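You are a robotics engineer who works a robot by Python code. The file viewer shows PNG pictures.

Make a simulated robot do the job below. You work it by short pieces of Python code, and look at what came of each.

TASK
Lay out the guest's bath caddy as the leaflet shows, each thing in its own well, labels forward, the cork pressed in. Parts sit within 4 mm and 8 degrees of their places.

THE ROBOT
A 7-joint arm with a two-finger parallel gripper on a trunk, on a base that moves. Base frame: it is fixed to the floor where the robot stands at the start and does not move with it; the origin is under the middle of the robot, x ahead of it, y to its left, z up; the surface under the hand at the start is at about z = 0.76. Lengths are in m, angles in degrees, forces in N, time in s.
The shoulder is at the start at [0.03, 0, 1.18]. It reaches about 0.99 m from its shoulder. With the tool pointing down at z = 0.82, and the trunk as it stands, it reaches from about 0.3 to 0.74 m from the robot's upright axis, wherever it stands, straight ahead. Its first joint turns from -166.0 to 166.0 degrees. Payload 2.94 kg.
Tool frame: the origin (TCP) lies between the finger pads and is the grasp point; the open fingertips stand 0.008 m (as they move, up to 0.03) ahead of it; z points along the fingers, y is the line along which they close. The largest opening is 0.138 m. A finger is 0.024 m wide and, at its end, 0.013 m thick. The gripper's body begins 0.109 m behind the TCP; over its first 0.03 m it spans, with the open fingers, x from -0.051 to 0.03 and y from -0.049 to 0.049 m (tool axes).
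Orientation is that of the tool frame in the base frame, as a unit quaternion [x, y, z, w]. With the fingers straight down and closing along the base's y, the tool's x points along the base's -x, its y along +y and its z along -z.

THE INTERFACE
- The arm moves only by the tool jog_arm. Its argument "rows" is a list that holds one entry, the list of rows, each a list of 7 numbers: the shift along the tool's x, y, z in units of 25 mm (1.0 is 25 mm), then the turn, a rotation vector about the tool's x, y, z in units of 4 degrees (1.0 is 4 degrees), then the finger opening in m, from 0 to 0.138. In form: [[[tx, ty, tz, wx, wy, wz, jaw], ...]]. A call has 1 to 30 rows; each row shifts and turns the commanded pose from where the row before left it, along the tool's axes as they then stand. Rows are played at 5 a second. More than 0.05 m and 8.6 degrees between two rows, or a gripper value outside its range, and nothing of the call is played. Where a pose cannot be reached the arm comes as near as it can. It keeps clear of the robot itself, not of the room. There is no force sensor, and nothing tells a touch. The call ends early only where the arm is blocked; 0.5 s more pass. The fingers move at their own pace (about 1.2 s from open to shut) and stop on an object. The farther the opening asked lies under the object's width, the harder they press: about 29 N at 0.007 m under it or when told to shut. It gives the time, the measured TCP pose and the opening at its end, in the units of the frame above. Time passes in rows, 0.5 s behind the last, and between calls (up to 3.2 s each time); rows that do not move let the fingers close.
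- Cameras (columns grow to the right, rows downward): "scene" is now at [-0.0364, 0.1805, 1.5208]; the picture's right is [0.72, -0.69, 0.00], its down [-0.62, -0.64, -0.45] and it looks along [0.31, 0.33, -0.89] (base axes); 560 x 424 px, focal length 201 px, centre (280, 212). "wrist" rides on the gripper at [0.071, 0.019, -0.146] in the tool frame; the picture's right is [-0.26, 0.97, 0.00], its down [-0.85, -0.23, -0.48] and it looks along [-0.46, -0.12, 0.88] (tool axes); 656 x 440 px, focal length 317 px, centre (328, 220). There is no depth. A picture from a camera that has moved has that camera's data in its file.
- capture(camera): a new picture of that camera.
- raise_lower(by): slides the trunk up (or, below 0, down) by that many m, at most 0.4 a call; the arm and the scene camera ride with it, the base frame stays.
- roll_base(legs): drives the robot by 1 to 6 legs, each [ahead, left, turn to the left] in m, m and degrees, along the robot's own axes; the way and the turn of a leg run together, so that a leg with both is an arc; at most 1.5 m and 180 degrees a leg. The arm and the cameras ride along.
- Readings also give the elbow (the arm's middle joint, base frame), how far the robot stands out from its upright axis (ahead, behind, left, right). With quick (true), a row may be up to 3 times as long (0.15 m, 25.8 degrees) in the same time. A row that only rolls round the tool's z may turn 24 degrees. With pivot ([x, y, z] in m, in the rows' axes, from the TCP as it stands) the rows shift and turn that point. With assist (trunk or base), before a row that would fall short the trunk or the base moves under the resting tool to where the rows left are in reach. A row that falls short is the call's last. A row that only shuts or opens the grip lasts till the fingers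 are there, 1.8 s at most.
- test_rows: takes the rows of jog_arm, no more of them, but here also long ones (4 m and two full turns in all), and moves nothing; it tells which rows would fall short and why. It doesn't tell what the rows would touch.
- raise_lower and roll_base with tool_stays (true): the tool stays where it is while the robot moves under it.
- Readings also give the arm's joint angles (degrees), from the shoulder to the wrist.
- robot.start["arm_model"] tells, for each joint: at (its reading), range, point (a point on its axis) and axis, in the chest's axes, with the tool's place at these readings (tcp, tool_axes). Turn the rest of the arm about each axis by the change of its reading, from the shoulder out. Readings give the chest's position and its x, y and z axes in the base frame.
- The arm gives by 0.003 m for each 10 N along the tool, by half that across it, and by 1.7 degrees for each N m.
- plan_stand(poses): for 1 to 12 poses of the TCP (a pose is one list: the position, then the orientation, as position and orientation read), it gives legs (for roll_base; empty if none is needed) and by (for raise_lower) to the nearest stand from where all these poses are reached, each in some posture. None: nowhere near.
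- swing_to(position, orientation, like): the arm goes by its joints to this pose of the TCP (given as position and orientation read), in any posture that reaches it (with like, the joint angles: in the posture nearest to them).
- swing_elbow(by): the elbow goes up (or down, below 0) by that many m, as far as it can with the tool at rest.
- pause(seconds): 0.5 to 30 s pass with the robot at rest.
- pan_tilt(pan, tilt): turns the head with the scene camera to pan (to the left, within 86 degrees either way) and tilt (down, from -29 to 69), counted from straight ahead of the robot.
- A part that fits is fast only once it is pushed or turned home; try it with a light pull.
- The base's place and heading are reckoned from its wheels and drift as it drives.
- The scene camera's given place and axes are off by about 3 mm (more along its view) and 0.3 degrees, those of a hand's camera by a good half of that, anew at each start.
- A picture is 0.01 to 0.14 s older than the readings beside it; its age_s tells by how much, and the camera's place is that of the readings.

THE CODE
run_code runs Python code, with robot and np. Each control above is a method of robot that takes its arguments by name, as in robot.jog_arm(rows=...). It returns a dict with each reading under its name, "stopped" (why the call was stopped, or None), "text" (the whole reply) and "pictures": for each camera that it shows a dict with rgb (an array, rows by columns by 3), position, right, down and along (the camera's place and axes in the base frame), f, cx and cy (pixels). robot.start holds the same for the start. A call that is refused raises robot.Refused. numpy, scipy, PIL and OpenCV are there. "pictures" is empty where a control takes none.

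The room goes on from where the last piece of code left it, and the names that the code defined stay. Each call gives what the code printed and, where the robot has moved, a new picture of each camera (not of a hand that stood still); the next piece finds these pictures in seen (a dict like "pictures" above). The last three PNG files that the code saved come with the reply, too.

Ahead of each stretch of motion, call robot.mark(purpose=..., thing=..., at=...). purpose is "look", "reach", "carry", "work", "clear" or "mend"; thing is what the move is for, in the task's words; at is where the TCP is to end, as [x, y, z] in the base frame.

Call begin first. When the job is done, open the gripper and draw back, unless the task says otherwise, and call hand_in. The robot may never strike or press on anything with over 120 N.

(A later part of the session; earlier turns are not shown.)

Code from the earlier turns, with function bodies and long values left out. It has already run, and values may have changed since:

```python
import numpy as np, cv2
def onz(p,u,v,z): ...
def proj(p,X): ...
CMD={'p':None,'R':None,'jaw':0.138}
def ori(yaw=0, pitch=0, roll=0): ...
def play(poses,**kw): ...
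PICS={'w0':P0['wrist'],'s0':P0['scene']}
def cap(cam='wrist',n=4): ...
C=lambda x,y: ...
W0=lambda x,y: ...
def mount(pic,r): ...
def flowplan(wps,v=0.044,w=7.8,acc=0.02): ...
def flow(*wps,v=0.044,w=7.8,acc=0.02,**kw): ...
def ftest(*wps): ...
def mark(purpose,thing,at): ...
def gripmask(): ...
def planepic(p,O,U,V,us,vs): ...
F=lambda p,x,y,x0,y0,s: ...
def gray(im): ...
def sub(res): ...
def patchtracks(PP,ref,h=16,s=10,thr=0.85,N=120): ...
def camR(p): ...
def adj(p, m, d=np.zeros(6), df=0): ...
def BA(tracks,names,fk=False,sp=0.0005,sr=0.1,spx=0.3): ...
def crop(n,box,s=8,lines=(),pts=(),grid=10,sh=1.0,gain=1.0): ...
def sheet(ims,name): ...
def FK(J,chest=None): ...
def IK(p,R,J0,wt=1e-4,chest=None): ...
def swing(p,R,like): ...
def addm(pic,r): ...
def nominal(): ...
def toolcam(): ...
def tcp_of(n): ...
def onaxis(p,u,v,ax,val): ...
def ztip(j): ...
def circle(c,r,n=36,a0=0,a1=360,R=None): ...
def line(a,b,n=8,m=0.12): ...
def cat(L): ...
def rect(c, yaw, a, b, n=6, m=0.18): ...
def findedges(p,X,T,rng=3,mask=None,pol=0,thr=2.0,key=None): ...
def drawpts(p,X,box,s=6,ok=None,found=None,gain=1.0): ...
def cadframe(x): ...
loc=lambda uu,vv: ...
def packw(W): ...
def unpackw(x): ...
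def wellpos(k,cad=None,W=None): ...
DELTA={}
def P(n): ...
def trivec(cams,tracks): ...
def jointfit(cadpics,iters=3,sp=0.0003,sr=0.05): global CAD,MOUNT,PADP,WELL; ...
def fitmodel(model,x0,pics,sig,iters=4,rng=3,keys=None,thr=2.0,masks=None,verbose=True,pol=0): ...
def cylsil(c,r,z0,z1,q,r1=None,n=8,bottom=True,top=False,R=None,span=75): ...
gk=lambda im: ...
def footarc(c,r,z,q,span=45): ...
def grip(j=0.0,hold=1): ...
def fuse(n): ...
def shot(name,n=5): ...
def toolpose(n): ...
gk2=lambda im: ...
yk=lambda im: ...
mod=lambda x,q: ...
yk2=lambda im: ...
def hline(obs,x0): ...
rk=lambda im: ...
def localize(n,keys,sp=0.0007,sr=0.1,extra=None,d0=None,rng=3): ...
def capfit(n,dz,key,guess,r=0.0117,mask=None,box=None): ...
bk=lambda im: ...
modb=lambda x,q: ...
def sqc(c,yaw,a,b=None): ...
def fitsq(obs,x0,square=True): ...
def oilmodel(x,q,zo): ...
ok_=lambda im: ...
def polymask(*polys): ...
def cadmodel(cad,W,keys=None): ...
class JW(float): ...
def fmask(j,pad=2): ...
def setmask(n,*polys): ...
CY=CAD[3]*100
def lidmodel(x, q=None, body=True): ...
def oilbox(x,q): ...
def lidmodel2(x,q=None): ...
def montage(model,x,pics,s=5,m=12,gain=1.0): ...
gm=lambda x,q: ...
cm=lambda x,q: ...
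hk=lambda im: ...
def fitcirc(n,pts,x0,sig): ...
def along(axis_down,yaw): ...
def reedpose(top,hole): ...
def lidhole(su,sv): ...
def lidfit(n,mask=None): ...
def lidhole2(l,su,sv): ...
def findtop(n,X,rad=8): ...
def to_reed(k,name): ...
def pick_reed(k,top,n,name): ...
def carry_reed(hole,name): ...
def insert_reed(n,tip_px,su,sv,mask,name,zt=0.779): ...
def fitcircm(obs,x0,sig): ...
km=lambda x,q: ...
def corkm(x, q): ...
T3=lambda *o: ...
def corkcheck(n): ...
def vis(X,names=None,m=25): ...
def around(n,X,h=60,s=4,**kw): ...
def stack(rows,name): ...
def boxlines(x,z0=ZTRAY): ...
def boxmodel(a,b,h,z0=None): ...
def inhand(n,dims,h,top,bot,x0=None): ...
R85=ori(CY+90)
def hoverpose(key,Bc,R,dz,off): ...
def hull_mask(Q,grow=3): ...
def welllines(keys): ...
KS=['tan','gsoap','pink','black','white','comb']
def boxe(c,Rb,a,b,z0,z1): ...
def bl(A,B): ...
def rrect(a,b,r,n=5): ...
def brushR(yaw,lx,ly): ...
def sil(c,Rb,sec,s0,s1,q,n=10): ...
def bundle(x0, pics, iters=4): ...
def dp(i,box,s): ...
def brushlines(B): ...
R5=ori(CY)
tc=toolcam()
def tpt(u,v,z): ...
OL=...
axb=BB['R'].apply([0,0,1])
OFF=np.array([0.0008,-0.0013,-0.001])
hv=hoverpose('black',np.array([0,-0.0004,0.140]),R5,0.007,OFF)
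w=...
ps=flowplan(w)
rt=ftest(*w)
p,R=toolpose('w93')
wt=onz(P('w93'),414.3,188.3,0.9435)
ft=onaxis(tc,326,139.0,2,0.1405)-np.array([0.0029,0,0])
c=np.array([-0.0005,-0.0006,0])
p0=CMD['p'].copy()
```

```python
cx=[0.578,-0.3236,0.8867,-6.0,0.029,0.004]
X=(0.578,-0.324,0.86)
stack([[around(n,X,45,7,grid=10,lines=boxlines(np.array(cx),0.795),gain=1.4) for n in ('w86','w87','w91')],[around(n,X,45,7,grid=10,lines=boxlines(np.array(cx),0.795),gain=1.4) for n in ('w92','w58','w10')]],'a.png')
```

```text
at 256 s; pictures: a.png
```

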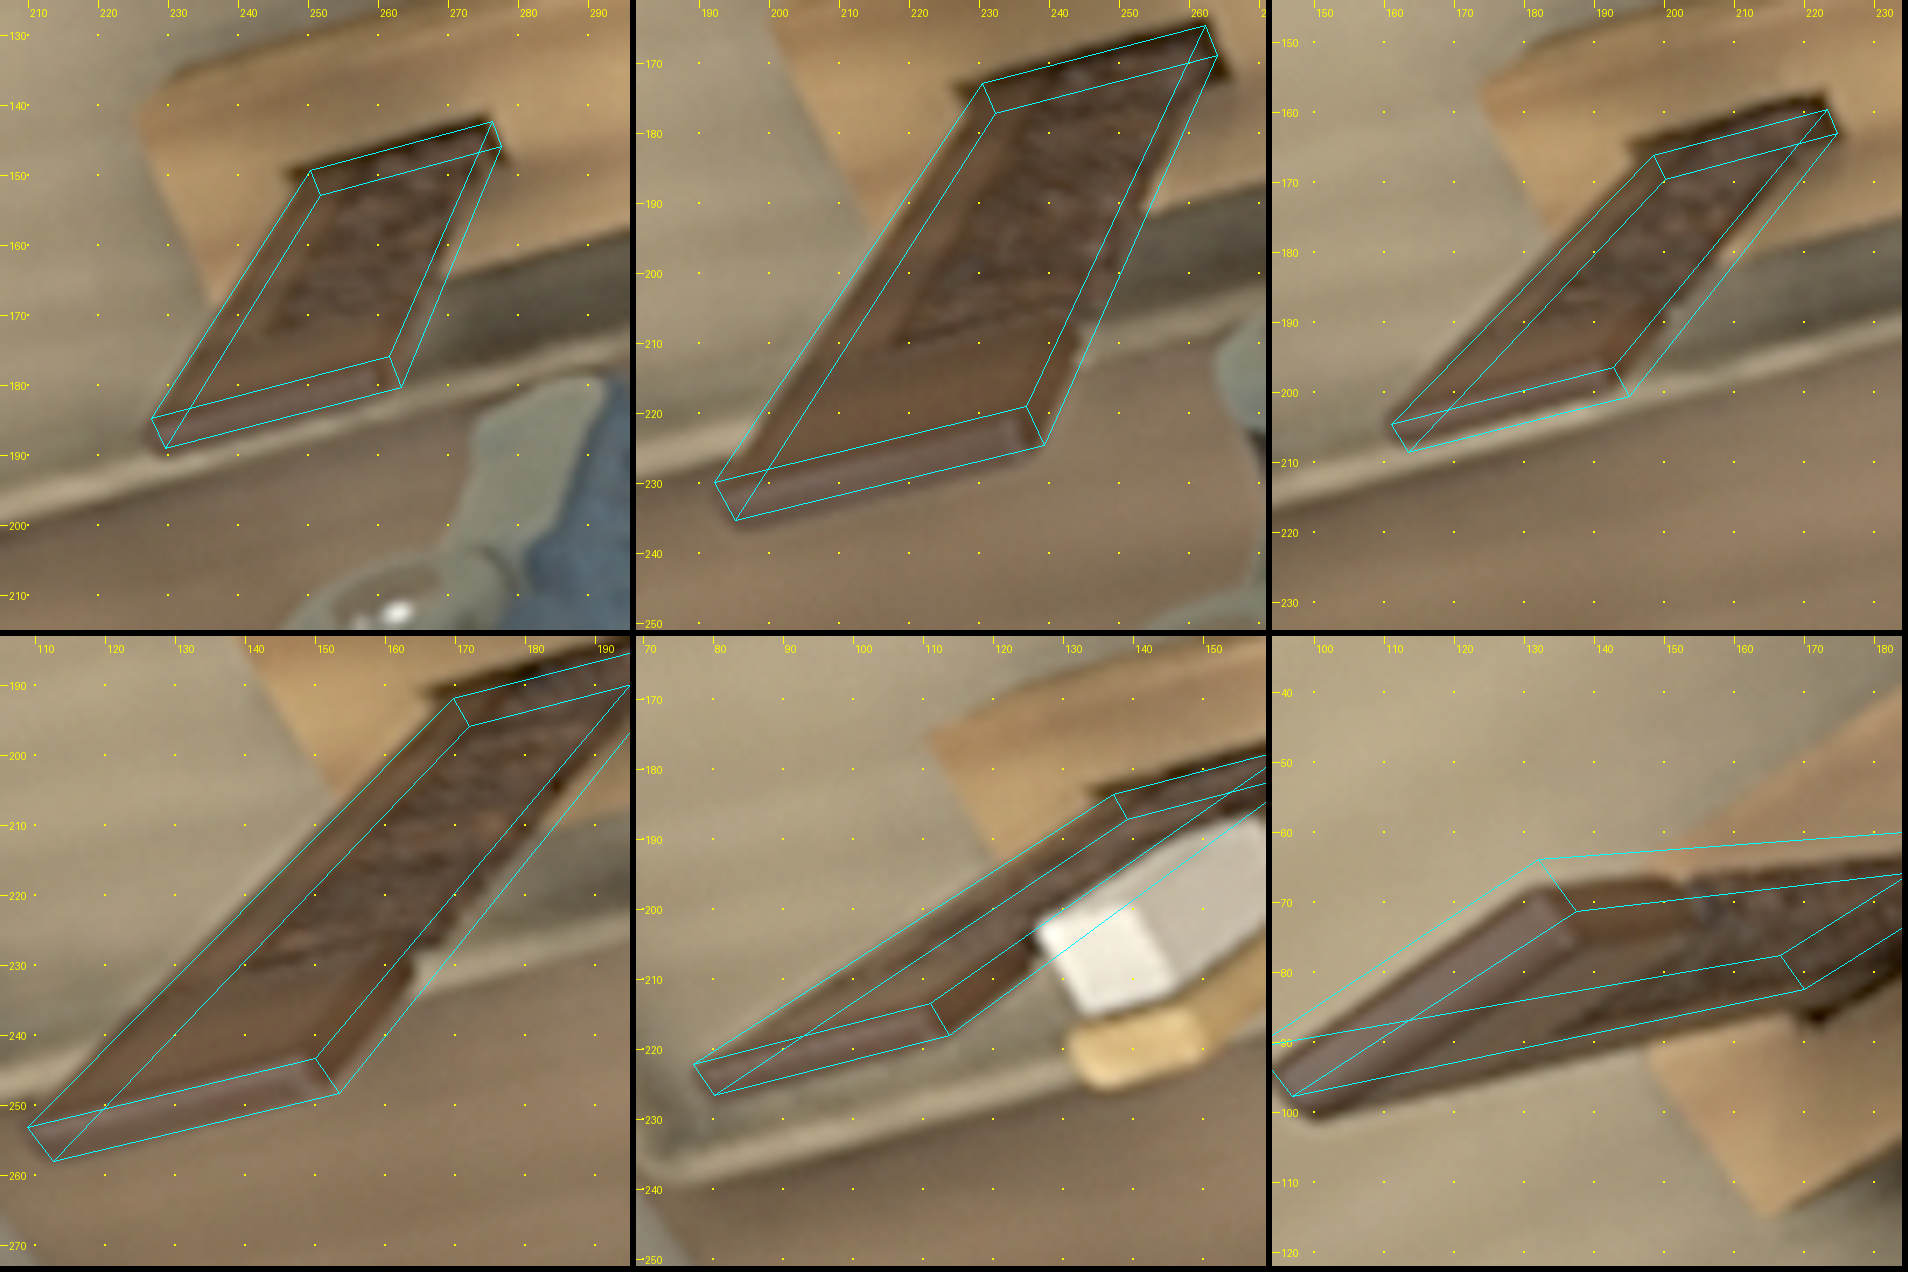

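```python
p0=CMD['p'].copy()
Rc=ori(84.0);gc=np.array([0.578,-0.3242,0.886])
pre=gc+[0,0,0.043]-np.array([0.0018,-0.001,-0.001])
w=[dict(p=p0+[0,0,0.074],r=0.006,v=0.03),dict(p=[0.427,0.37,1.0],R=ori(CY),r=0.02),dict(p=[0.47,0.13,0.99],R=ori(32),j=0.026,r=0.1),dict(p=pre+[-0.008,0.035,0.025],R=Rc,r=0.025),dict(p=pre)]
ps=flowplan(w)
for q in ps[:6]: print(np.round(q[0],3))
rt=ftest(*w)
if 'every row is in reach' in rt['text']:
    mark('reach','comb',gc)
    play(ps);shot('w97')
    cx=np.array([0.578,-0.3242,0.8867,-6.0,0.029,0.0043])
    sheet([crop('w97',(260,90,400,230),7,lines=boxlines(cx,0.7956),grid=10),crop('w97',(260,90,400,230),7,grid=10)],'a.png')
    s=cap('scene',8);PICS['s9']=s;sheet([crop(s,(160,165,300,245),12,grid=0)],'b.png')
```

```text
[0.426 0.434 0.925]
[0.426 0.434 0.953]
[0.426 0.434 0.983]
[0.426 0.401 0.994]
[0.429 0.358 0.999]
[0.437 0.316 0.998]
23 rows: every row is in reach
t 260.8 p [0.5785, -0.3241, 0.9299] q [-0.671, 0.741, 0.001, -0.001] open 0.0259 J [46.8, 60.3, 32.0, 64.5, -31.0, 63.2, -98.7] stopped None chest [-0.0003, -0.0005, 1.1801] base [-0.0003, 0.0011, -0.0]
err mm [ 2.3 -0.9 -0.1] deg [0.01 0.16 0.32]
w97 cam-derived tcp [ 0.5769 -0.3238  0.9294] minus cmd [ 0.7 -0.6 -0.6] [ 0.07 -0.05  0.3 ]
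at 261 s; pictures: scene, wrist, a.png, b.png
```

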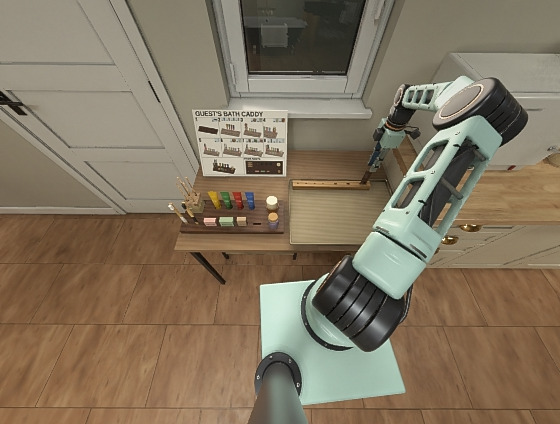

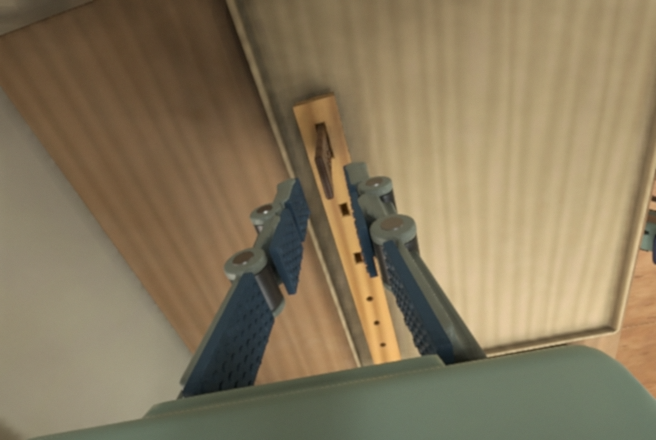

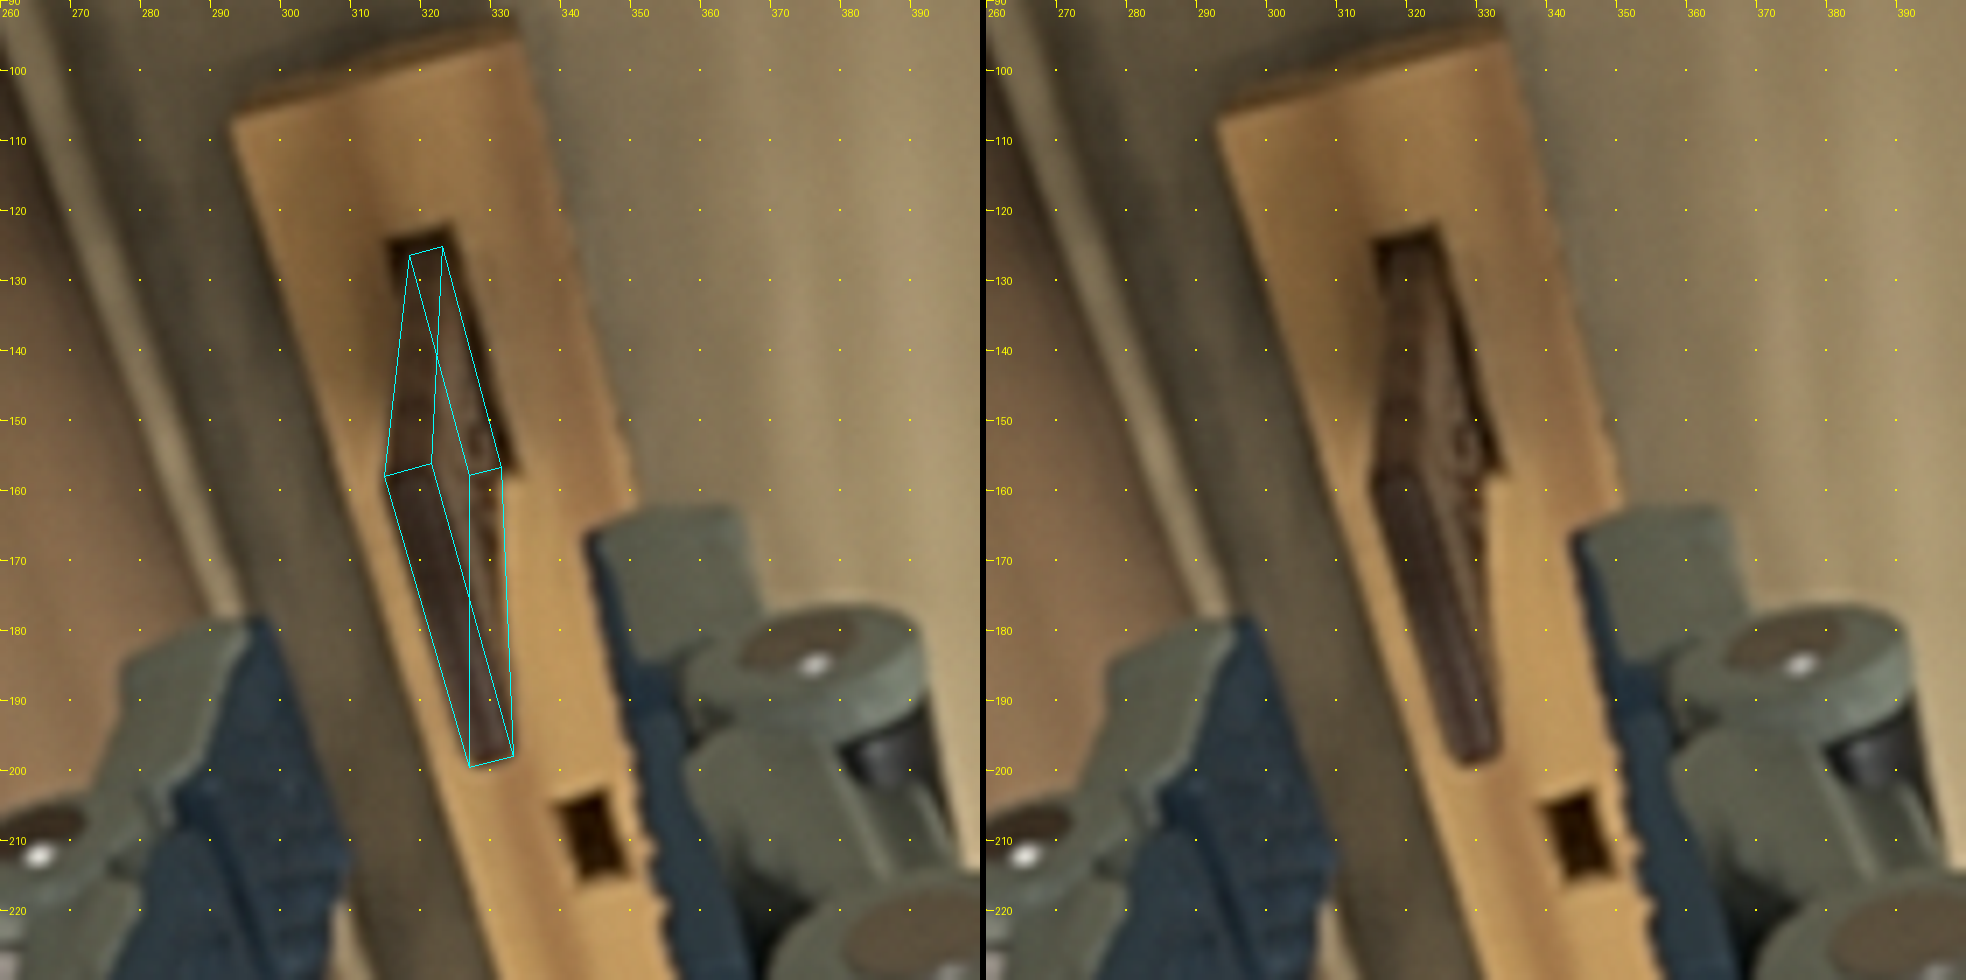

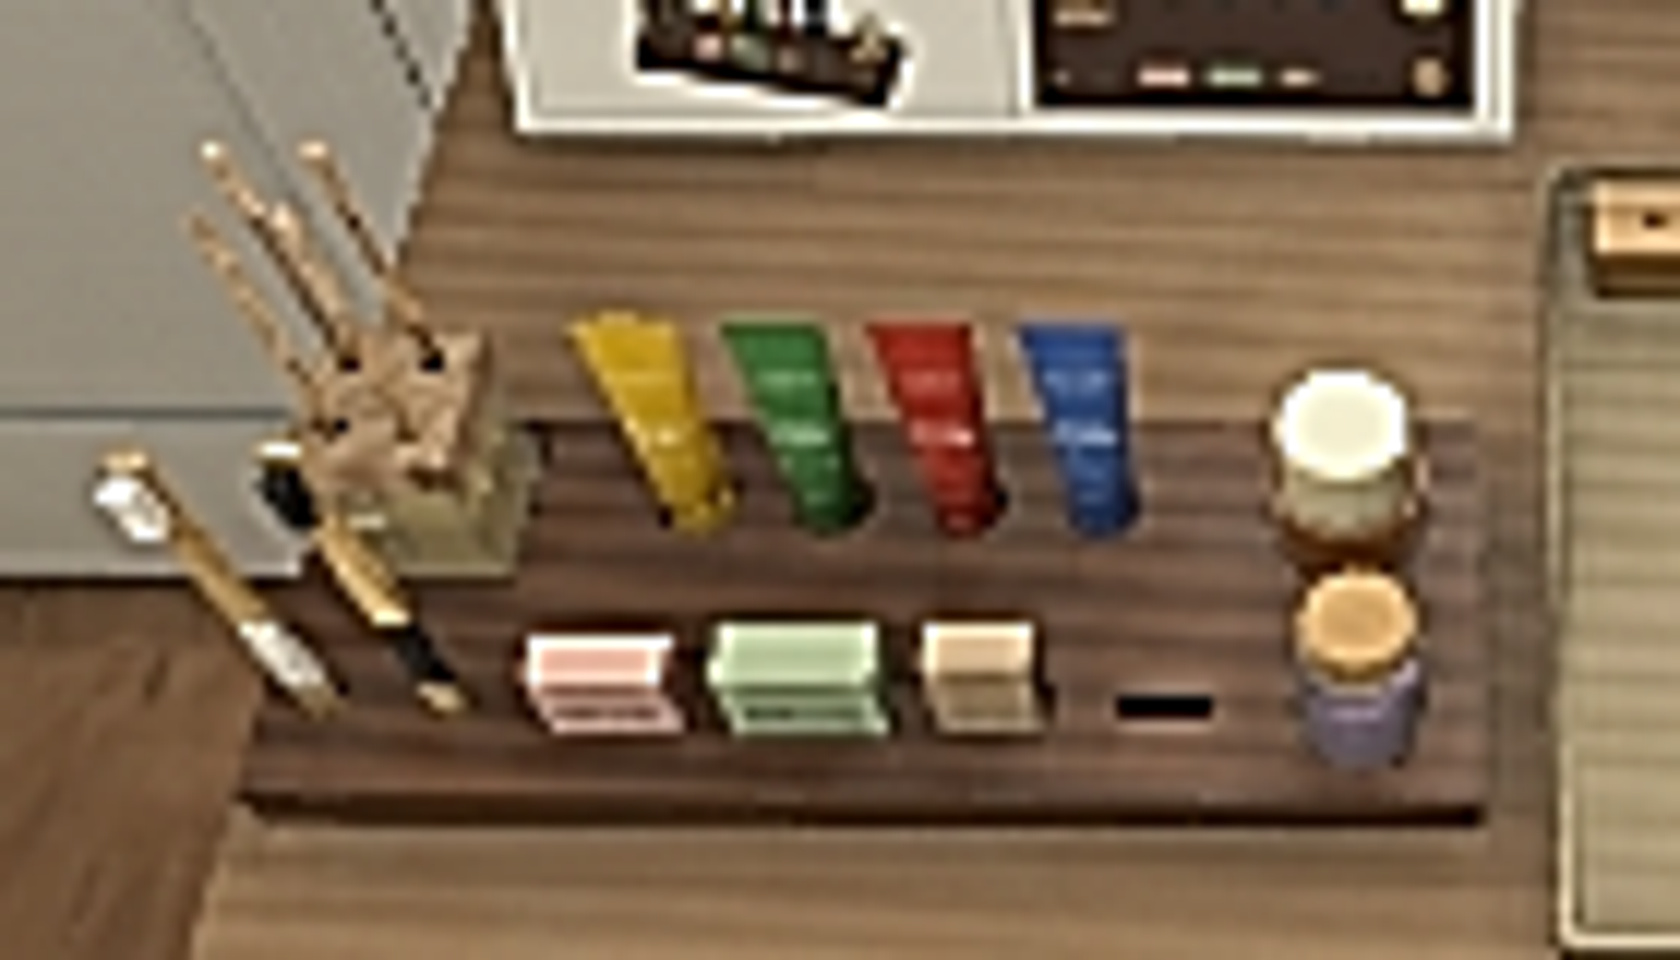

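```python
off=toolpose('w97')[0]-CMD['p'];print(off)
tgt=gc-off+np.array([-0.0003,0,0])
flow(dict(p=tgt,v=0.02))
r=grip(0.0)
shot('w98')
sheet([crop('w98',(280,110,380,260),7,lines=boxlines(cx,0.7956),grid=10),crop('w98',(280,110,380,260),7,grid=10,gain=1.4)],'a.png')
print(toolpose('w98')[0])
```

```text
[ 0.0009 -0.0005 -0.0002]
t 262.1 p [0.5791, -0.3234, 0.885] q [-0.671, 0.741, 0.001, -0.001] open 0.0259 J [45.9, 64.2, 30.4, 64.2, -32.0, 59.4, -98.1] stopped None chest [-0.0003, -0.0005, 1.1801] base [-0.0003, 0.0011, -0.0]
err mm [ 2.3  0.3 -1.2] deg [0.01 0.16 0.32]
t 262.8 p [0.5791, -0.3234, 0.8849] q [-0.671, 0.741, 0.001, -0.001] open 0.0054 J [45.9, 64.1, 30.4, 64.3, -32.0, 59.4, -98.1] stopped None chest [-0.0002, -0.0005, 1.1801] base [-0.0003, 0.0011, -0.0]
err mm [ 2.3  0.3 -1.3] deg [0.01 0.16 0.32]
w98 cam-derived tcp [ 0.5784 -0.3248  0.8858] minus cmd [ 1.6 -1.  -0.4] [-0.07  0.03  0.35]
[ 0.578  -0.3239  0.8857]
at 263 s; pictures: scene, wrist, a.png
```

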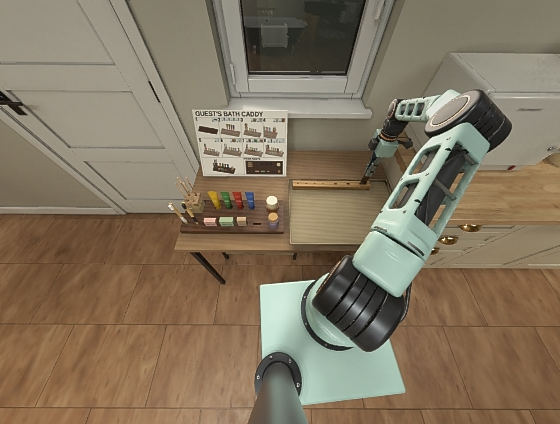

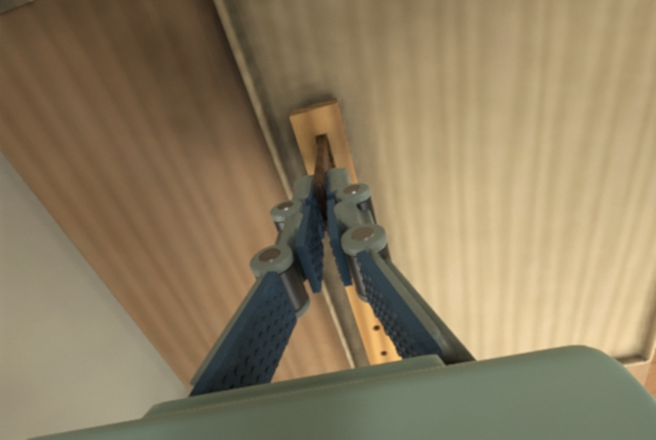

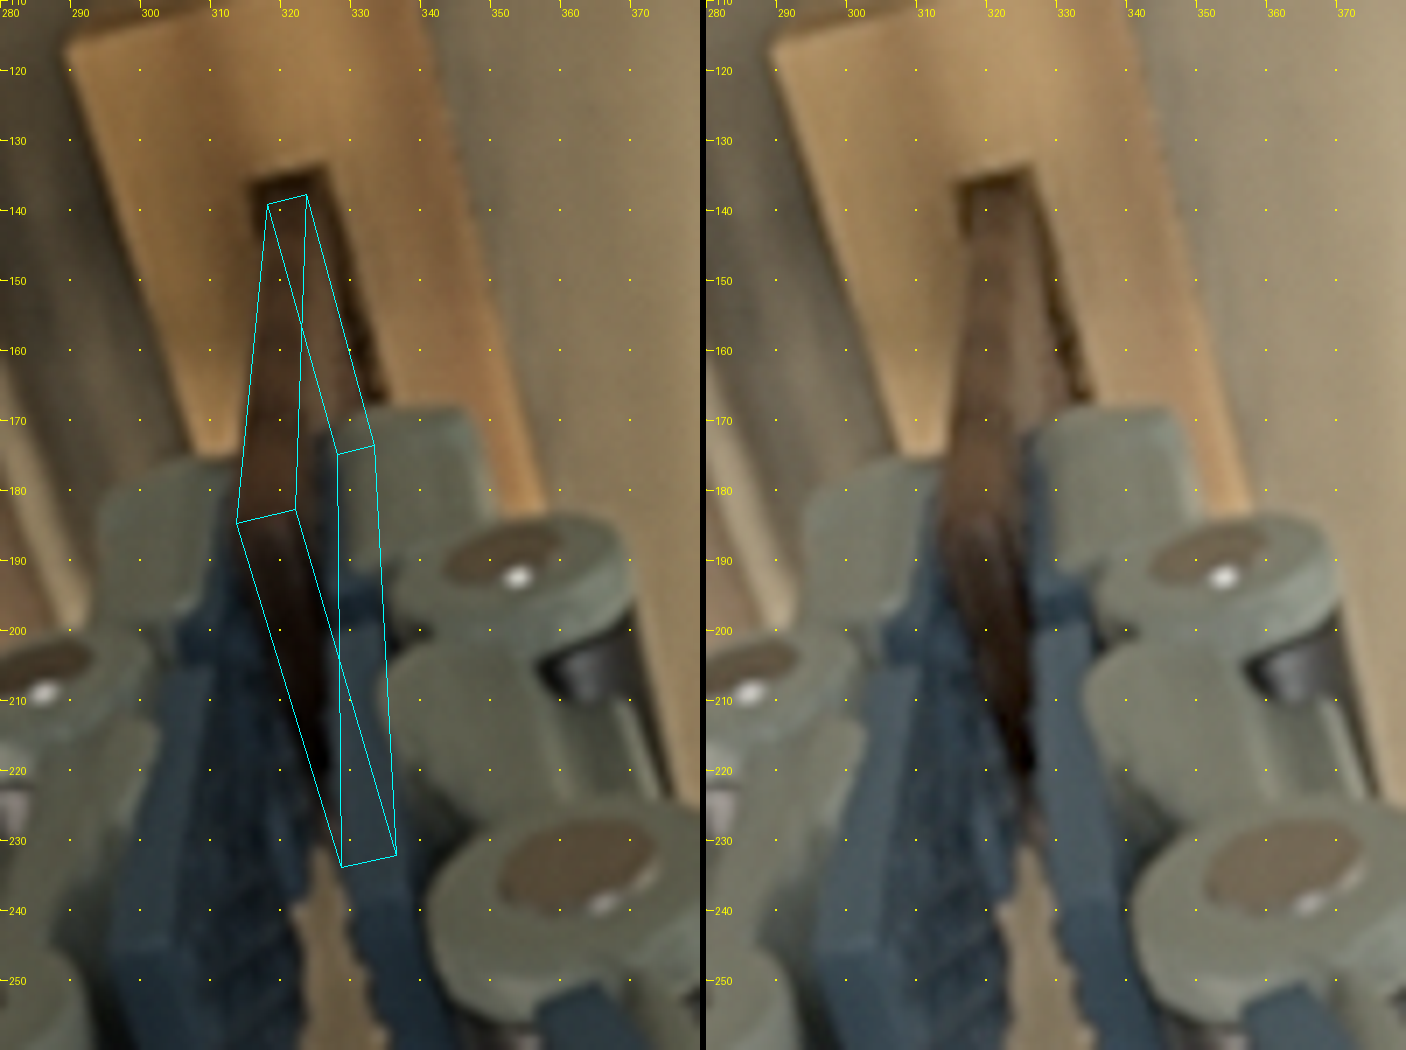

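```python
OFF=np.array([0.0014,-0.0028,-0.0005])
hv=hoverpose('comb',np.array([0.0,-0.0004,0.119]),R85,0.007,OFF);print(hv)
mark('carry','comb',hv-[0,0,0.0205])
p0=CMD['p'].copy()
w=[dict(p=p0+[0,0,0.036],r=0.002,v=0.014),dict(p=p0+[0,0,0.06],r=0.015,v=0.03),dict(p=[0.52,-0.2,0.985],r=0.06),dict(p=[0.435,0.04,0.998],R=R85,r=0.06),dict(p=hv+[0,0,0.082],r=0.025),dict(p=hv,v=0.022)]
ps=flowplan(w)
for q in ps: print(np.round(q[0],3))
rt=ftest(*w)
if 'every row is in reach' in rt['text']:
    play(ps);shot('w99',8)
    sheet([crop('w99',(200,0,440,260),4,lines=welllines(KS)+[OL],grid=20,gain=1.2),crop('w99',(295,105,355,185),13,grid=10,gain=1.7)],'a.png')
```

```text
[0.403  0.1872 0.9131]
[ 0.577 -0.324  0.897]
[ 0.577 -0.324  0.911]
[ 0.577 -0.324  0.925]
[ 0.573 -0.316  0.948]
[ 0.557 -0.28   0.96 ]
[ 0.539 -0.242  0.972]
[ 0.523 -0.203  0.981]
[ 0.507 -0.163  0.987]
[ 0.492 -0.122  0.989]
[ 0.478 -0.081  0.991]
[ 0.463 -0.04   0.994]
[0.449 0.001 0.996]
[0.436 0.043 0.997]
[0.425 0.085 0.997]
[0.416 0.128 0.996]
[0.408 0.163 0.996]
[0.404 0.184 0.985]
[0.403 0.187 0.963]
[0.403 0.187 0.942]
[0.403 0.187 0.922]
[0.403 0.187 0.913]
21 rows: every row is in reach
t 267.4 p [0.4046, 0.1855, 0.9124] q [-0.673, 0.74, 0.004, 0.0] open 0.0054 J [3.1, 36.2, 35.0, 119.1, -35.0, 35.3, -28.4] stopped None chest [0.0, -0.0005, 1.18] base [-0.0003, 0.0011, -0.0]
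err mm [ 1.6 -1.7 -0.7] deg [ 0.34  0.31 -0.18]
w99 cam-derived tcp [0.4033 0.1863 0.9139] minus cmd [ 0.3 -0.9  0.8] [ 0.34  0.2  -0.14]
at 267 s; pictures: scene, wrist, a.png
```

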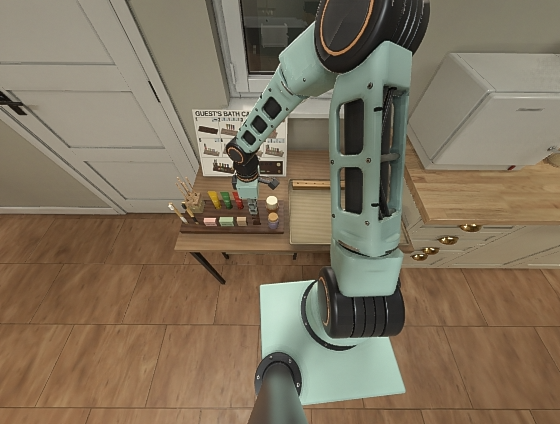

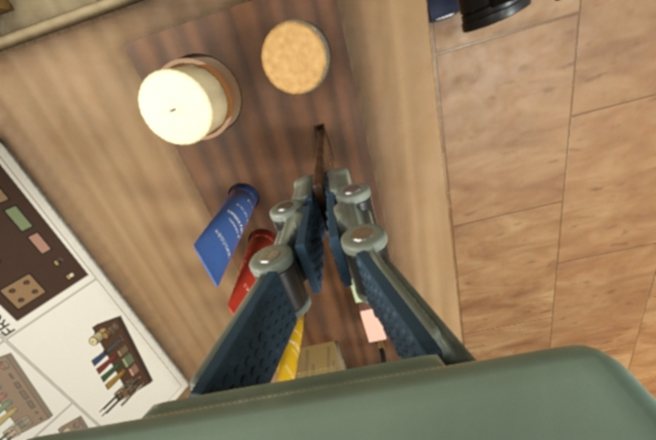

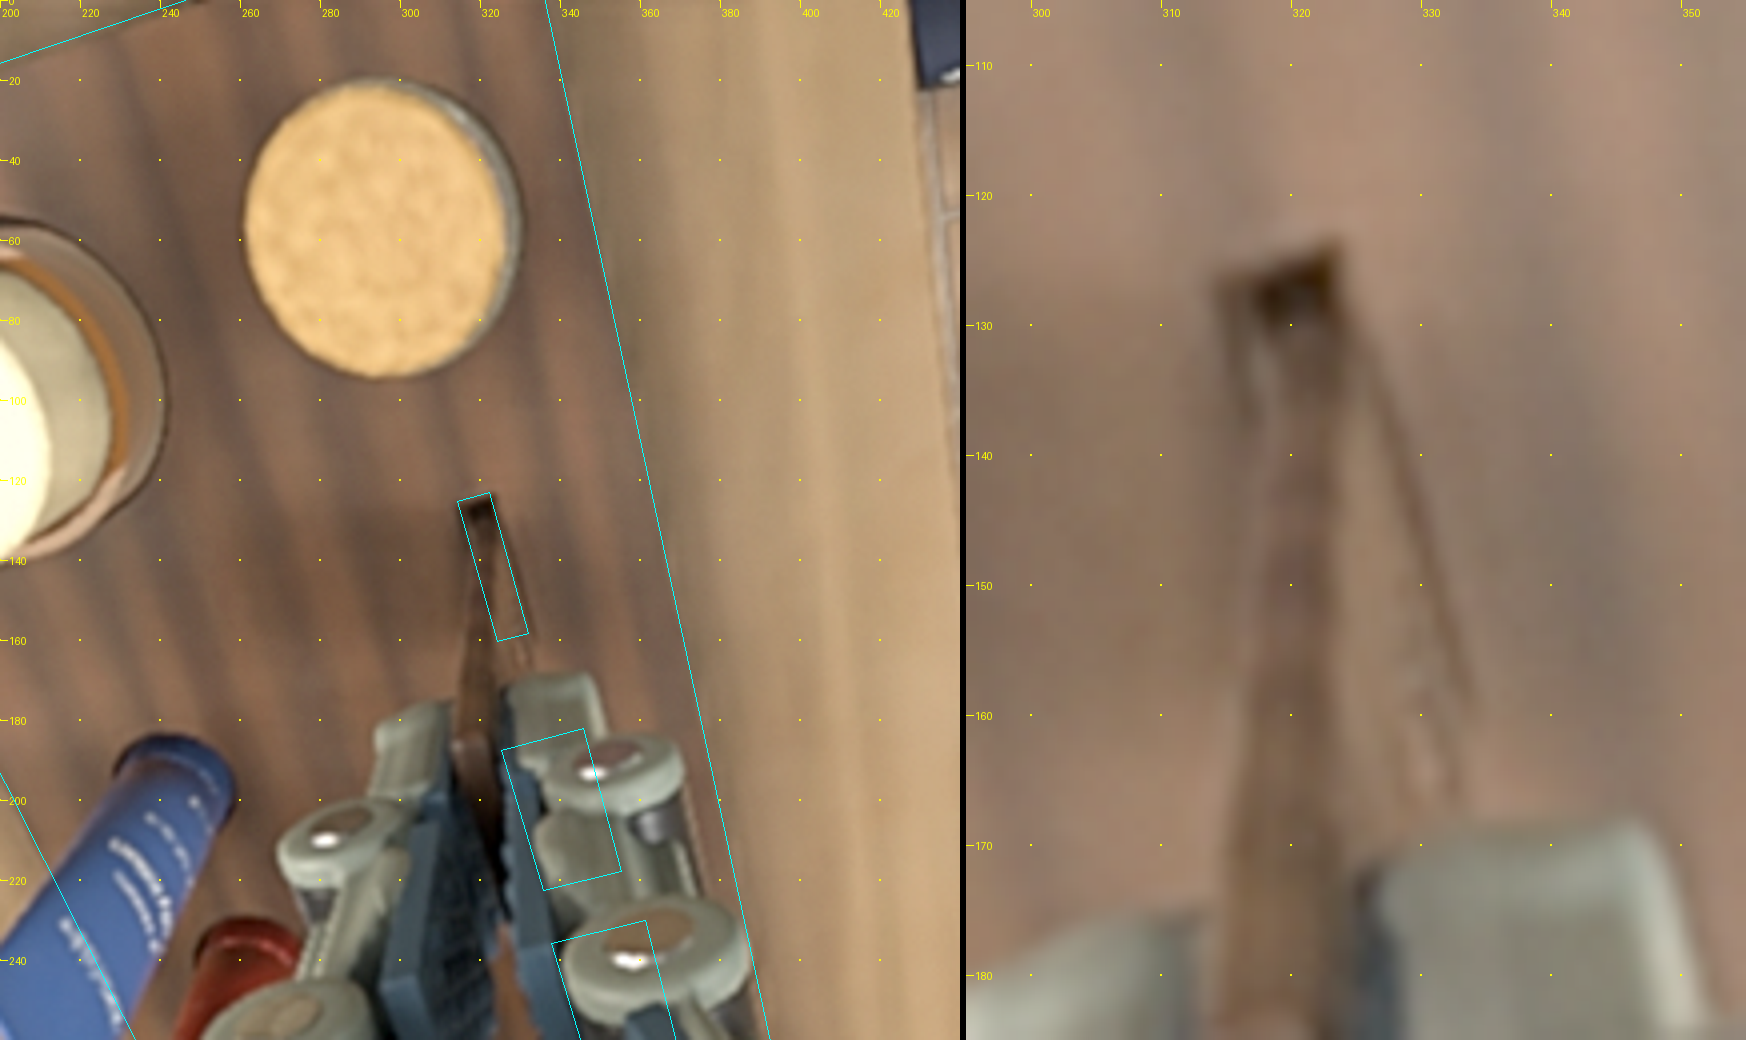

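```python
p98,R98=toolpose('w98')
Tc=sqc(cx[:3],cx[3],cx[4],cx[5]);Bc=Tc.copy();Bc[:,2]=0.767
Tc=R98.inv().apply(Tc-p98);Bc=R98.inv().apply(Bc-p98);print(np.round(Tc*1e3,1),np.round(Bc*1e3,1));print(proj(tc,Bc))
localize('w99',['outline','glass','jar'],sp=0.0015,sr=0.15,extra=polymask([(0,170),(656,170),(656,440),(0,440)])|polymask([(130,55),(215,55),(215,150),(130,150)])|polymask([(255,15),(325,15),(325,100),(255,100)]),rng=3)
p,R=toolpose('w99');Bw=R.apply(Bc)+p;Tw=R.apply(Tc)+p
print('foot - well',np.round((Bw.mean(0)-wellpos('comb'))*1e3,2),(R*R85.inv()).as_rotvec(degrees=True))
LL=welllines(KS)+[(Bw[[0,1,2,3,0]],(255,0,255))]+[(np.array([Bw[i],Tw[i]]),(255,0,255)) for i in range(4)]
q=dict(P('w99'));a=q['rgb'].astype(float);a=np.clip((a-25)*2.2,0,255).astype(np.uint8);q['rgb']=a
sheet([crop(q,(305,115,345,175),18,lines=LL,grid=10),crop(q,(305,115,345,175),18,grid=10)],'a.png')
```

```text
[[-14.3   2.   -1. ]
 [ 14.7   2.2  -1. ]
 [ 14.8  -2.1  -1. ]
 [-14.2  -2.3  -1. ]] [[-14.4   1.9 118.7]
 [ 14.6   2.  118.7]
 [ 14.7  -2.3 118.7]
 [-14.3  -2.4 118.7]]
[[332.907  162.2853]
 [324.1416 129.3099]
 [319.106  130.6692]
 [328.0975 163.5182]]
w99 delta [-0.54 -0.72 -0.91] [-0.1  -0.   -0.13] n 46 med px 0.41
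foot - well [-1.91  1.38  6.81] [ 0.2422  0.2412 -0.2888]
at 267 s; pictures: a.png
```

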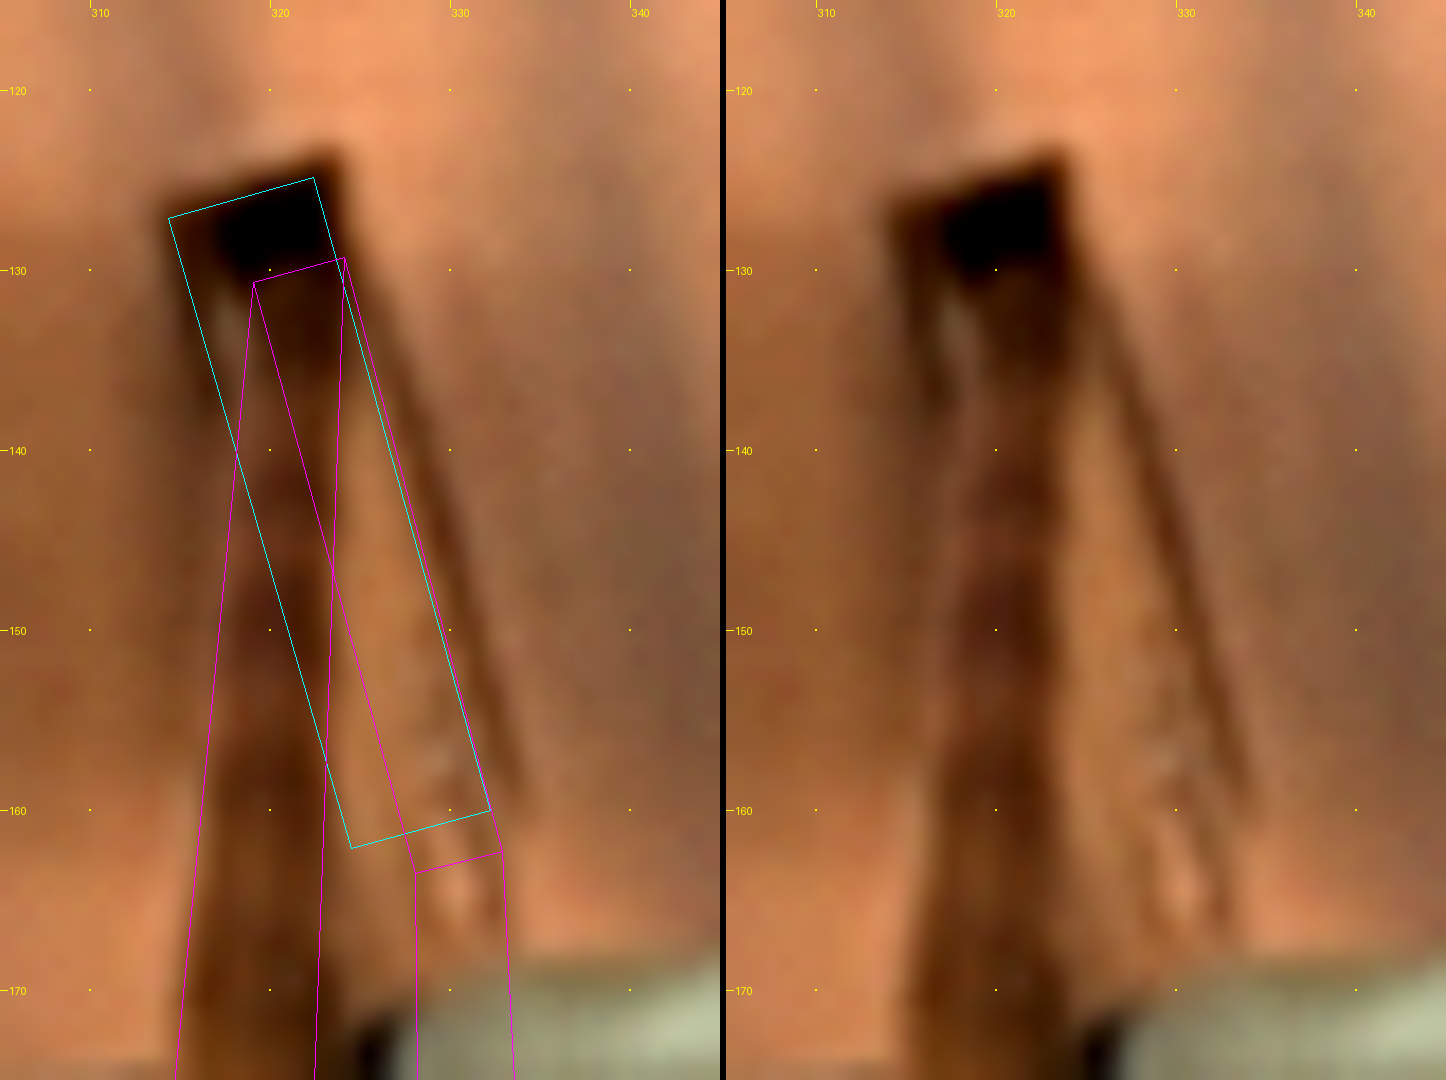

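```python
p0=CMD['p'].copy();c=np.array([0.0014,-0.0016,0])
flow(dict(p=p0+c+[0,0,-0.002],r=0.001,v=0.003),dict(p=p0+c+[0,0,-0.0205],v=0.005))
shot('w100',8)
def boost(n,lo=25,g=2.0):
    q=dict(P(n));q['rgb']=np.clip((q['rgb'].astype(float)-lo)*g,0,255).astype(np.uint8);return q
sheet([crop(boost('w99'),(300,115,350,200),12,grid=10),crop(boost('w100'),(300,115,350,200),12,grid=10)],'a.png')
```

```text
t 268.6 p [0.4056, 0.1838, 0.8921] q [-0.674, 0.739, 0.003, -0.001] open 0.0054 J [1.3, 38.6, 32.5, 119.0, -37.3, 32.9, -26.8] stopped None chest [-0.0002, -0.0005, 1.18] base [-0.0003, 0.0011, -0.0]
err mm [ 1.2 -1.8 -0.5] deg [ 0.18  0.32 -0.02]
w100 cam-derived tcp [0.4053 0.1837 0.8934] minus cmd [ 0.9 -1.9  0.8] [ 0.29  0.25 -0.12]
at 269 s; pictures: scene, wrist, a.png
```

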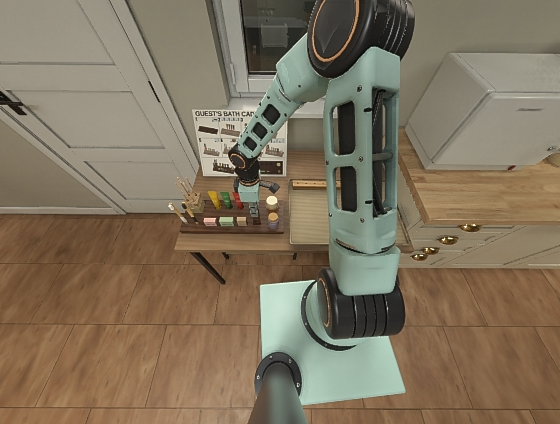

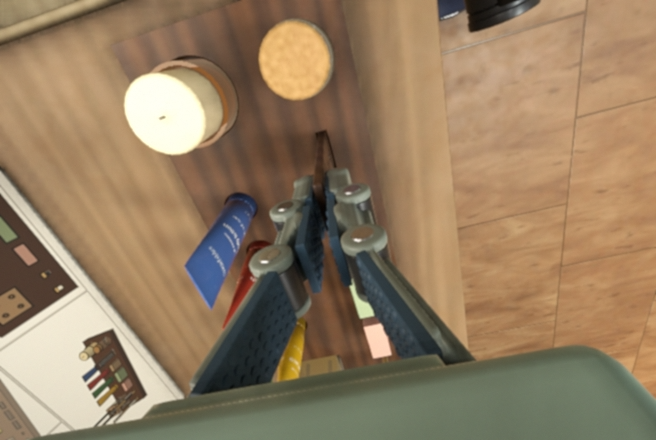

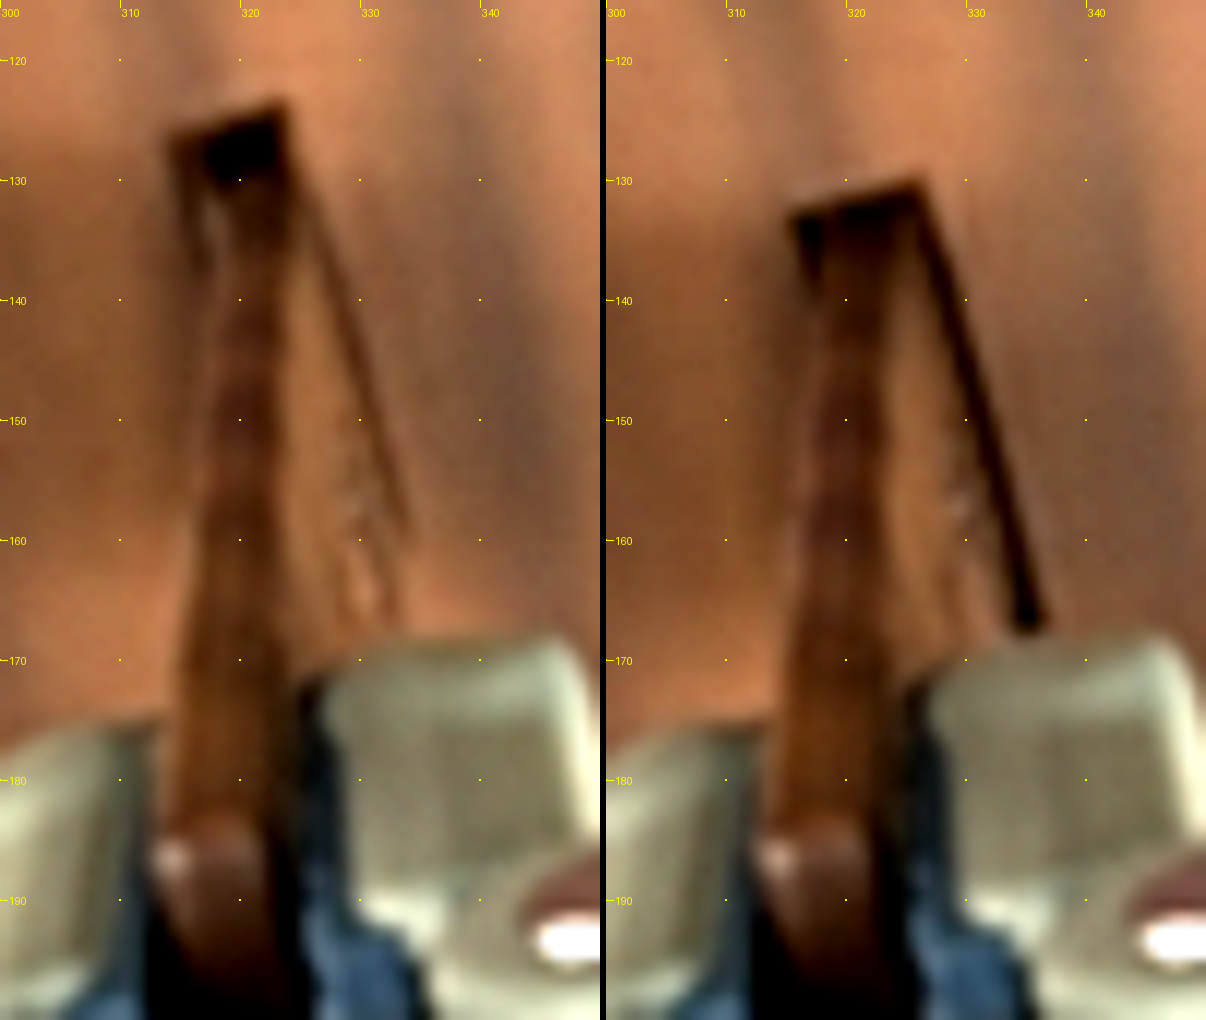

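```python
p0=CMD['p'].copy()
r=flow(dict(p=p0+[0,0,-0.0013],v=0.002))
shot('w101')
mark('clear','comb',p0+[0,0,0.06])
grip(0.026)
shot('w102',8)
sheet([crop(boost(n,15,1.6),(295,115,355,250),8,grid=10) for n in ('w100','w101','w102')],'a.png')
```

```text
t 269.0 p [0.4056, 0.1838, 0.8921] q [-0.674, 0.739, 0.004, 0.0] open 0.0054 J [1.3, 38.6, 32.5, 119.0, -37.3, 32.8, -26.8] stopped None chest [-0.0003, -0.0006, 1.18] base [-0.0003, 0.0011, -0.0]
err mm [ 1.2 -1.8  0.8] deg [ 0.34  0.31 -0.02]
w101 cam-derived tcp [0.4053 0.1836 0.8934] minus cmd [ 0.9 -1.9  2.1] [ 0.31  0.2  -0.13]
t 269.6 p [0.4045, 0.186, 0.8912] q [-0.674, 0.739, 0.004, 0.0] open 0.0258 J [1.1, 38.7, 32.3, 119.0, -37.5, 32.8, -26.6] stopped None chest [-0.0002, -0.0005, 1.1799] base [-0.0003, 0.0011, -0.0]
err mm [ 0.1  0.4 -0.1] deg [ 0.34  0.31 -0.02]
w102 cam-derived tcp [0.4054 0.1833 0.892 ] minus cmd [ 1.  -2.3  0.7] [0.26 0.21 0.03]
at 270 s; pictures: scene, wrist, a.png
```

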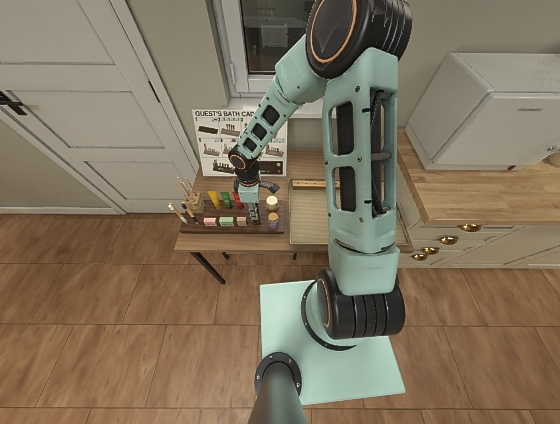

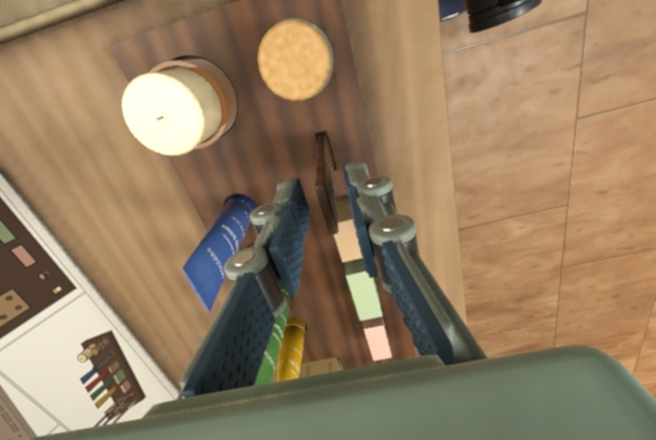

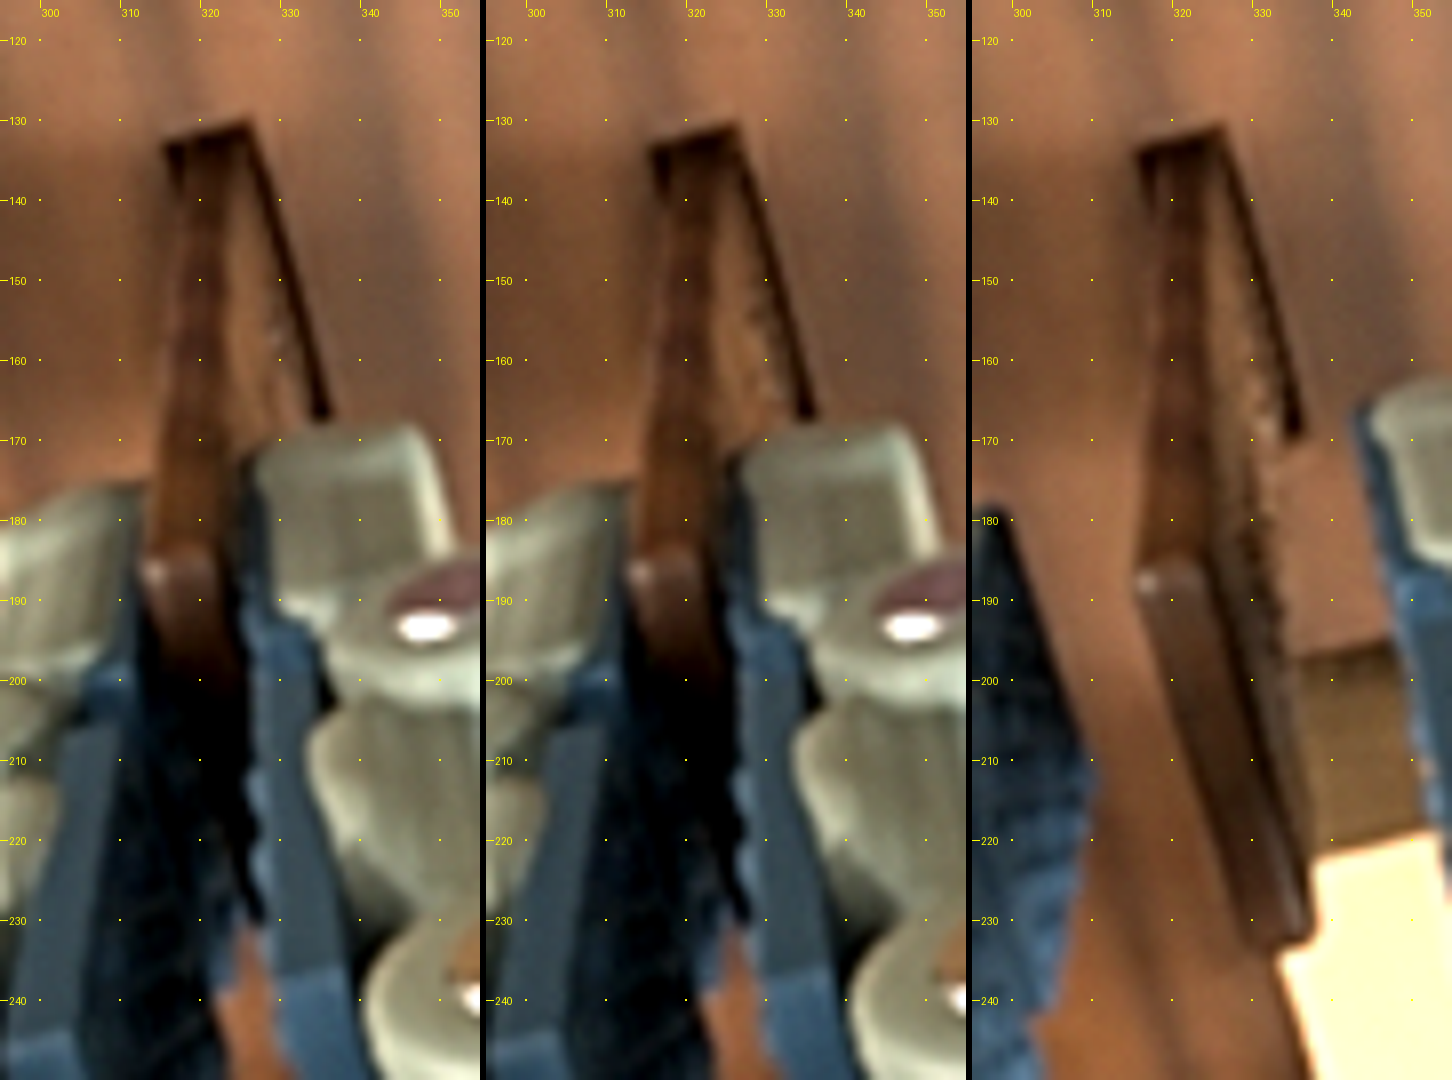

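```python
p0=CMD['p'].copy()
end=np.array([0.385,0.15,1.07])
mark('clear','comb',end)
w=[dict(p=p0+[0,0,0.05],r=0.01,v=0.025),dict(p=end,j=0.138)]
rt=ftest(*w)
if 'every row is in reach' in rt['text']:
    flow(*w)
    shot('w103',8)
    s=cap('scene',10);PICS['s10']=s
    sheet([crop('w103',(130,0,460,380),3.3,grid=20)],'a.png')
    sheet([crop(s,(160,100,310,245),9,grid=0)],'b.png')
```

```text
8 rows: every row is in reach
t 271.7 p [0.3858, 0.1492, 1.0699] q [-0.675, 0.738, 0.001, 0.003] open 0.1379 J [24.3, 13.2, 52.1, 119.3, -12.9, 52.9, -50.2] stopped None chest [-0.0001, -0.0005, 1.1795] base [-0.0003, 0.0011, -0.0]
err mm [ 0.8 -0.8 -0.1] deg [ 0.32 -0.18  0.14]
w103 cam-derived tcp [0.3856 0.1487 1.0712] minus cmd [ 0.6 -1.3  1.2] [ 0.38 -0.19  0.1 ]
at 272 s; pictures: scene, wrist, a.png, b.png
```

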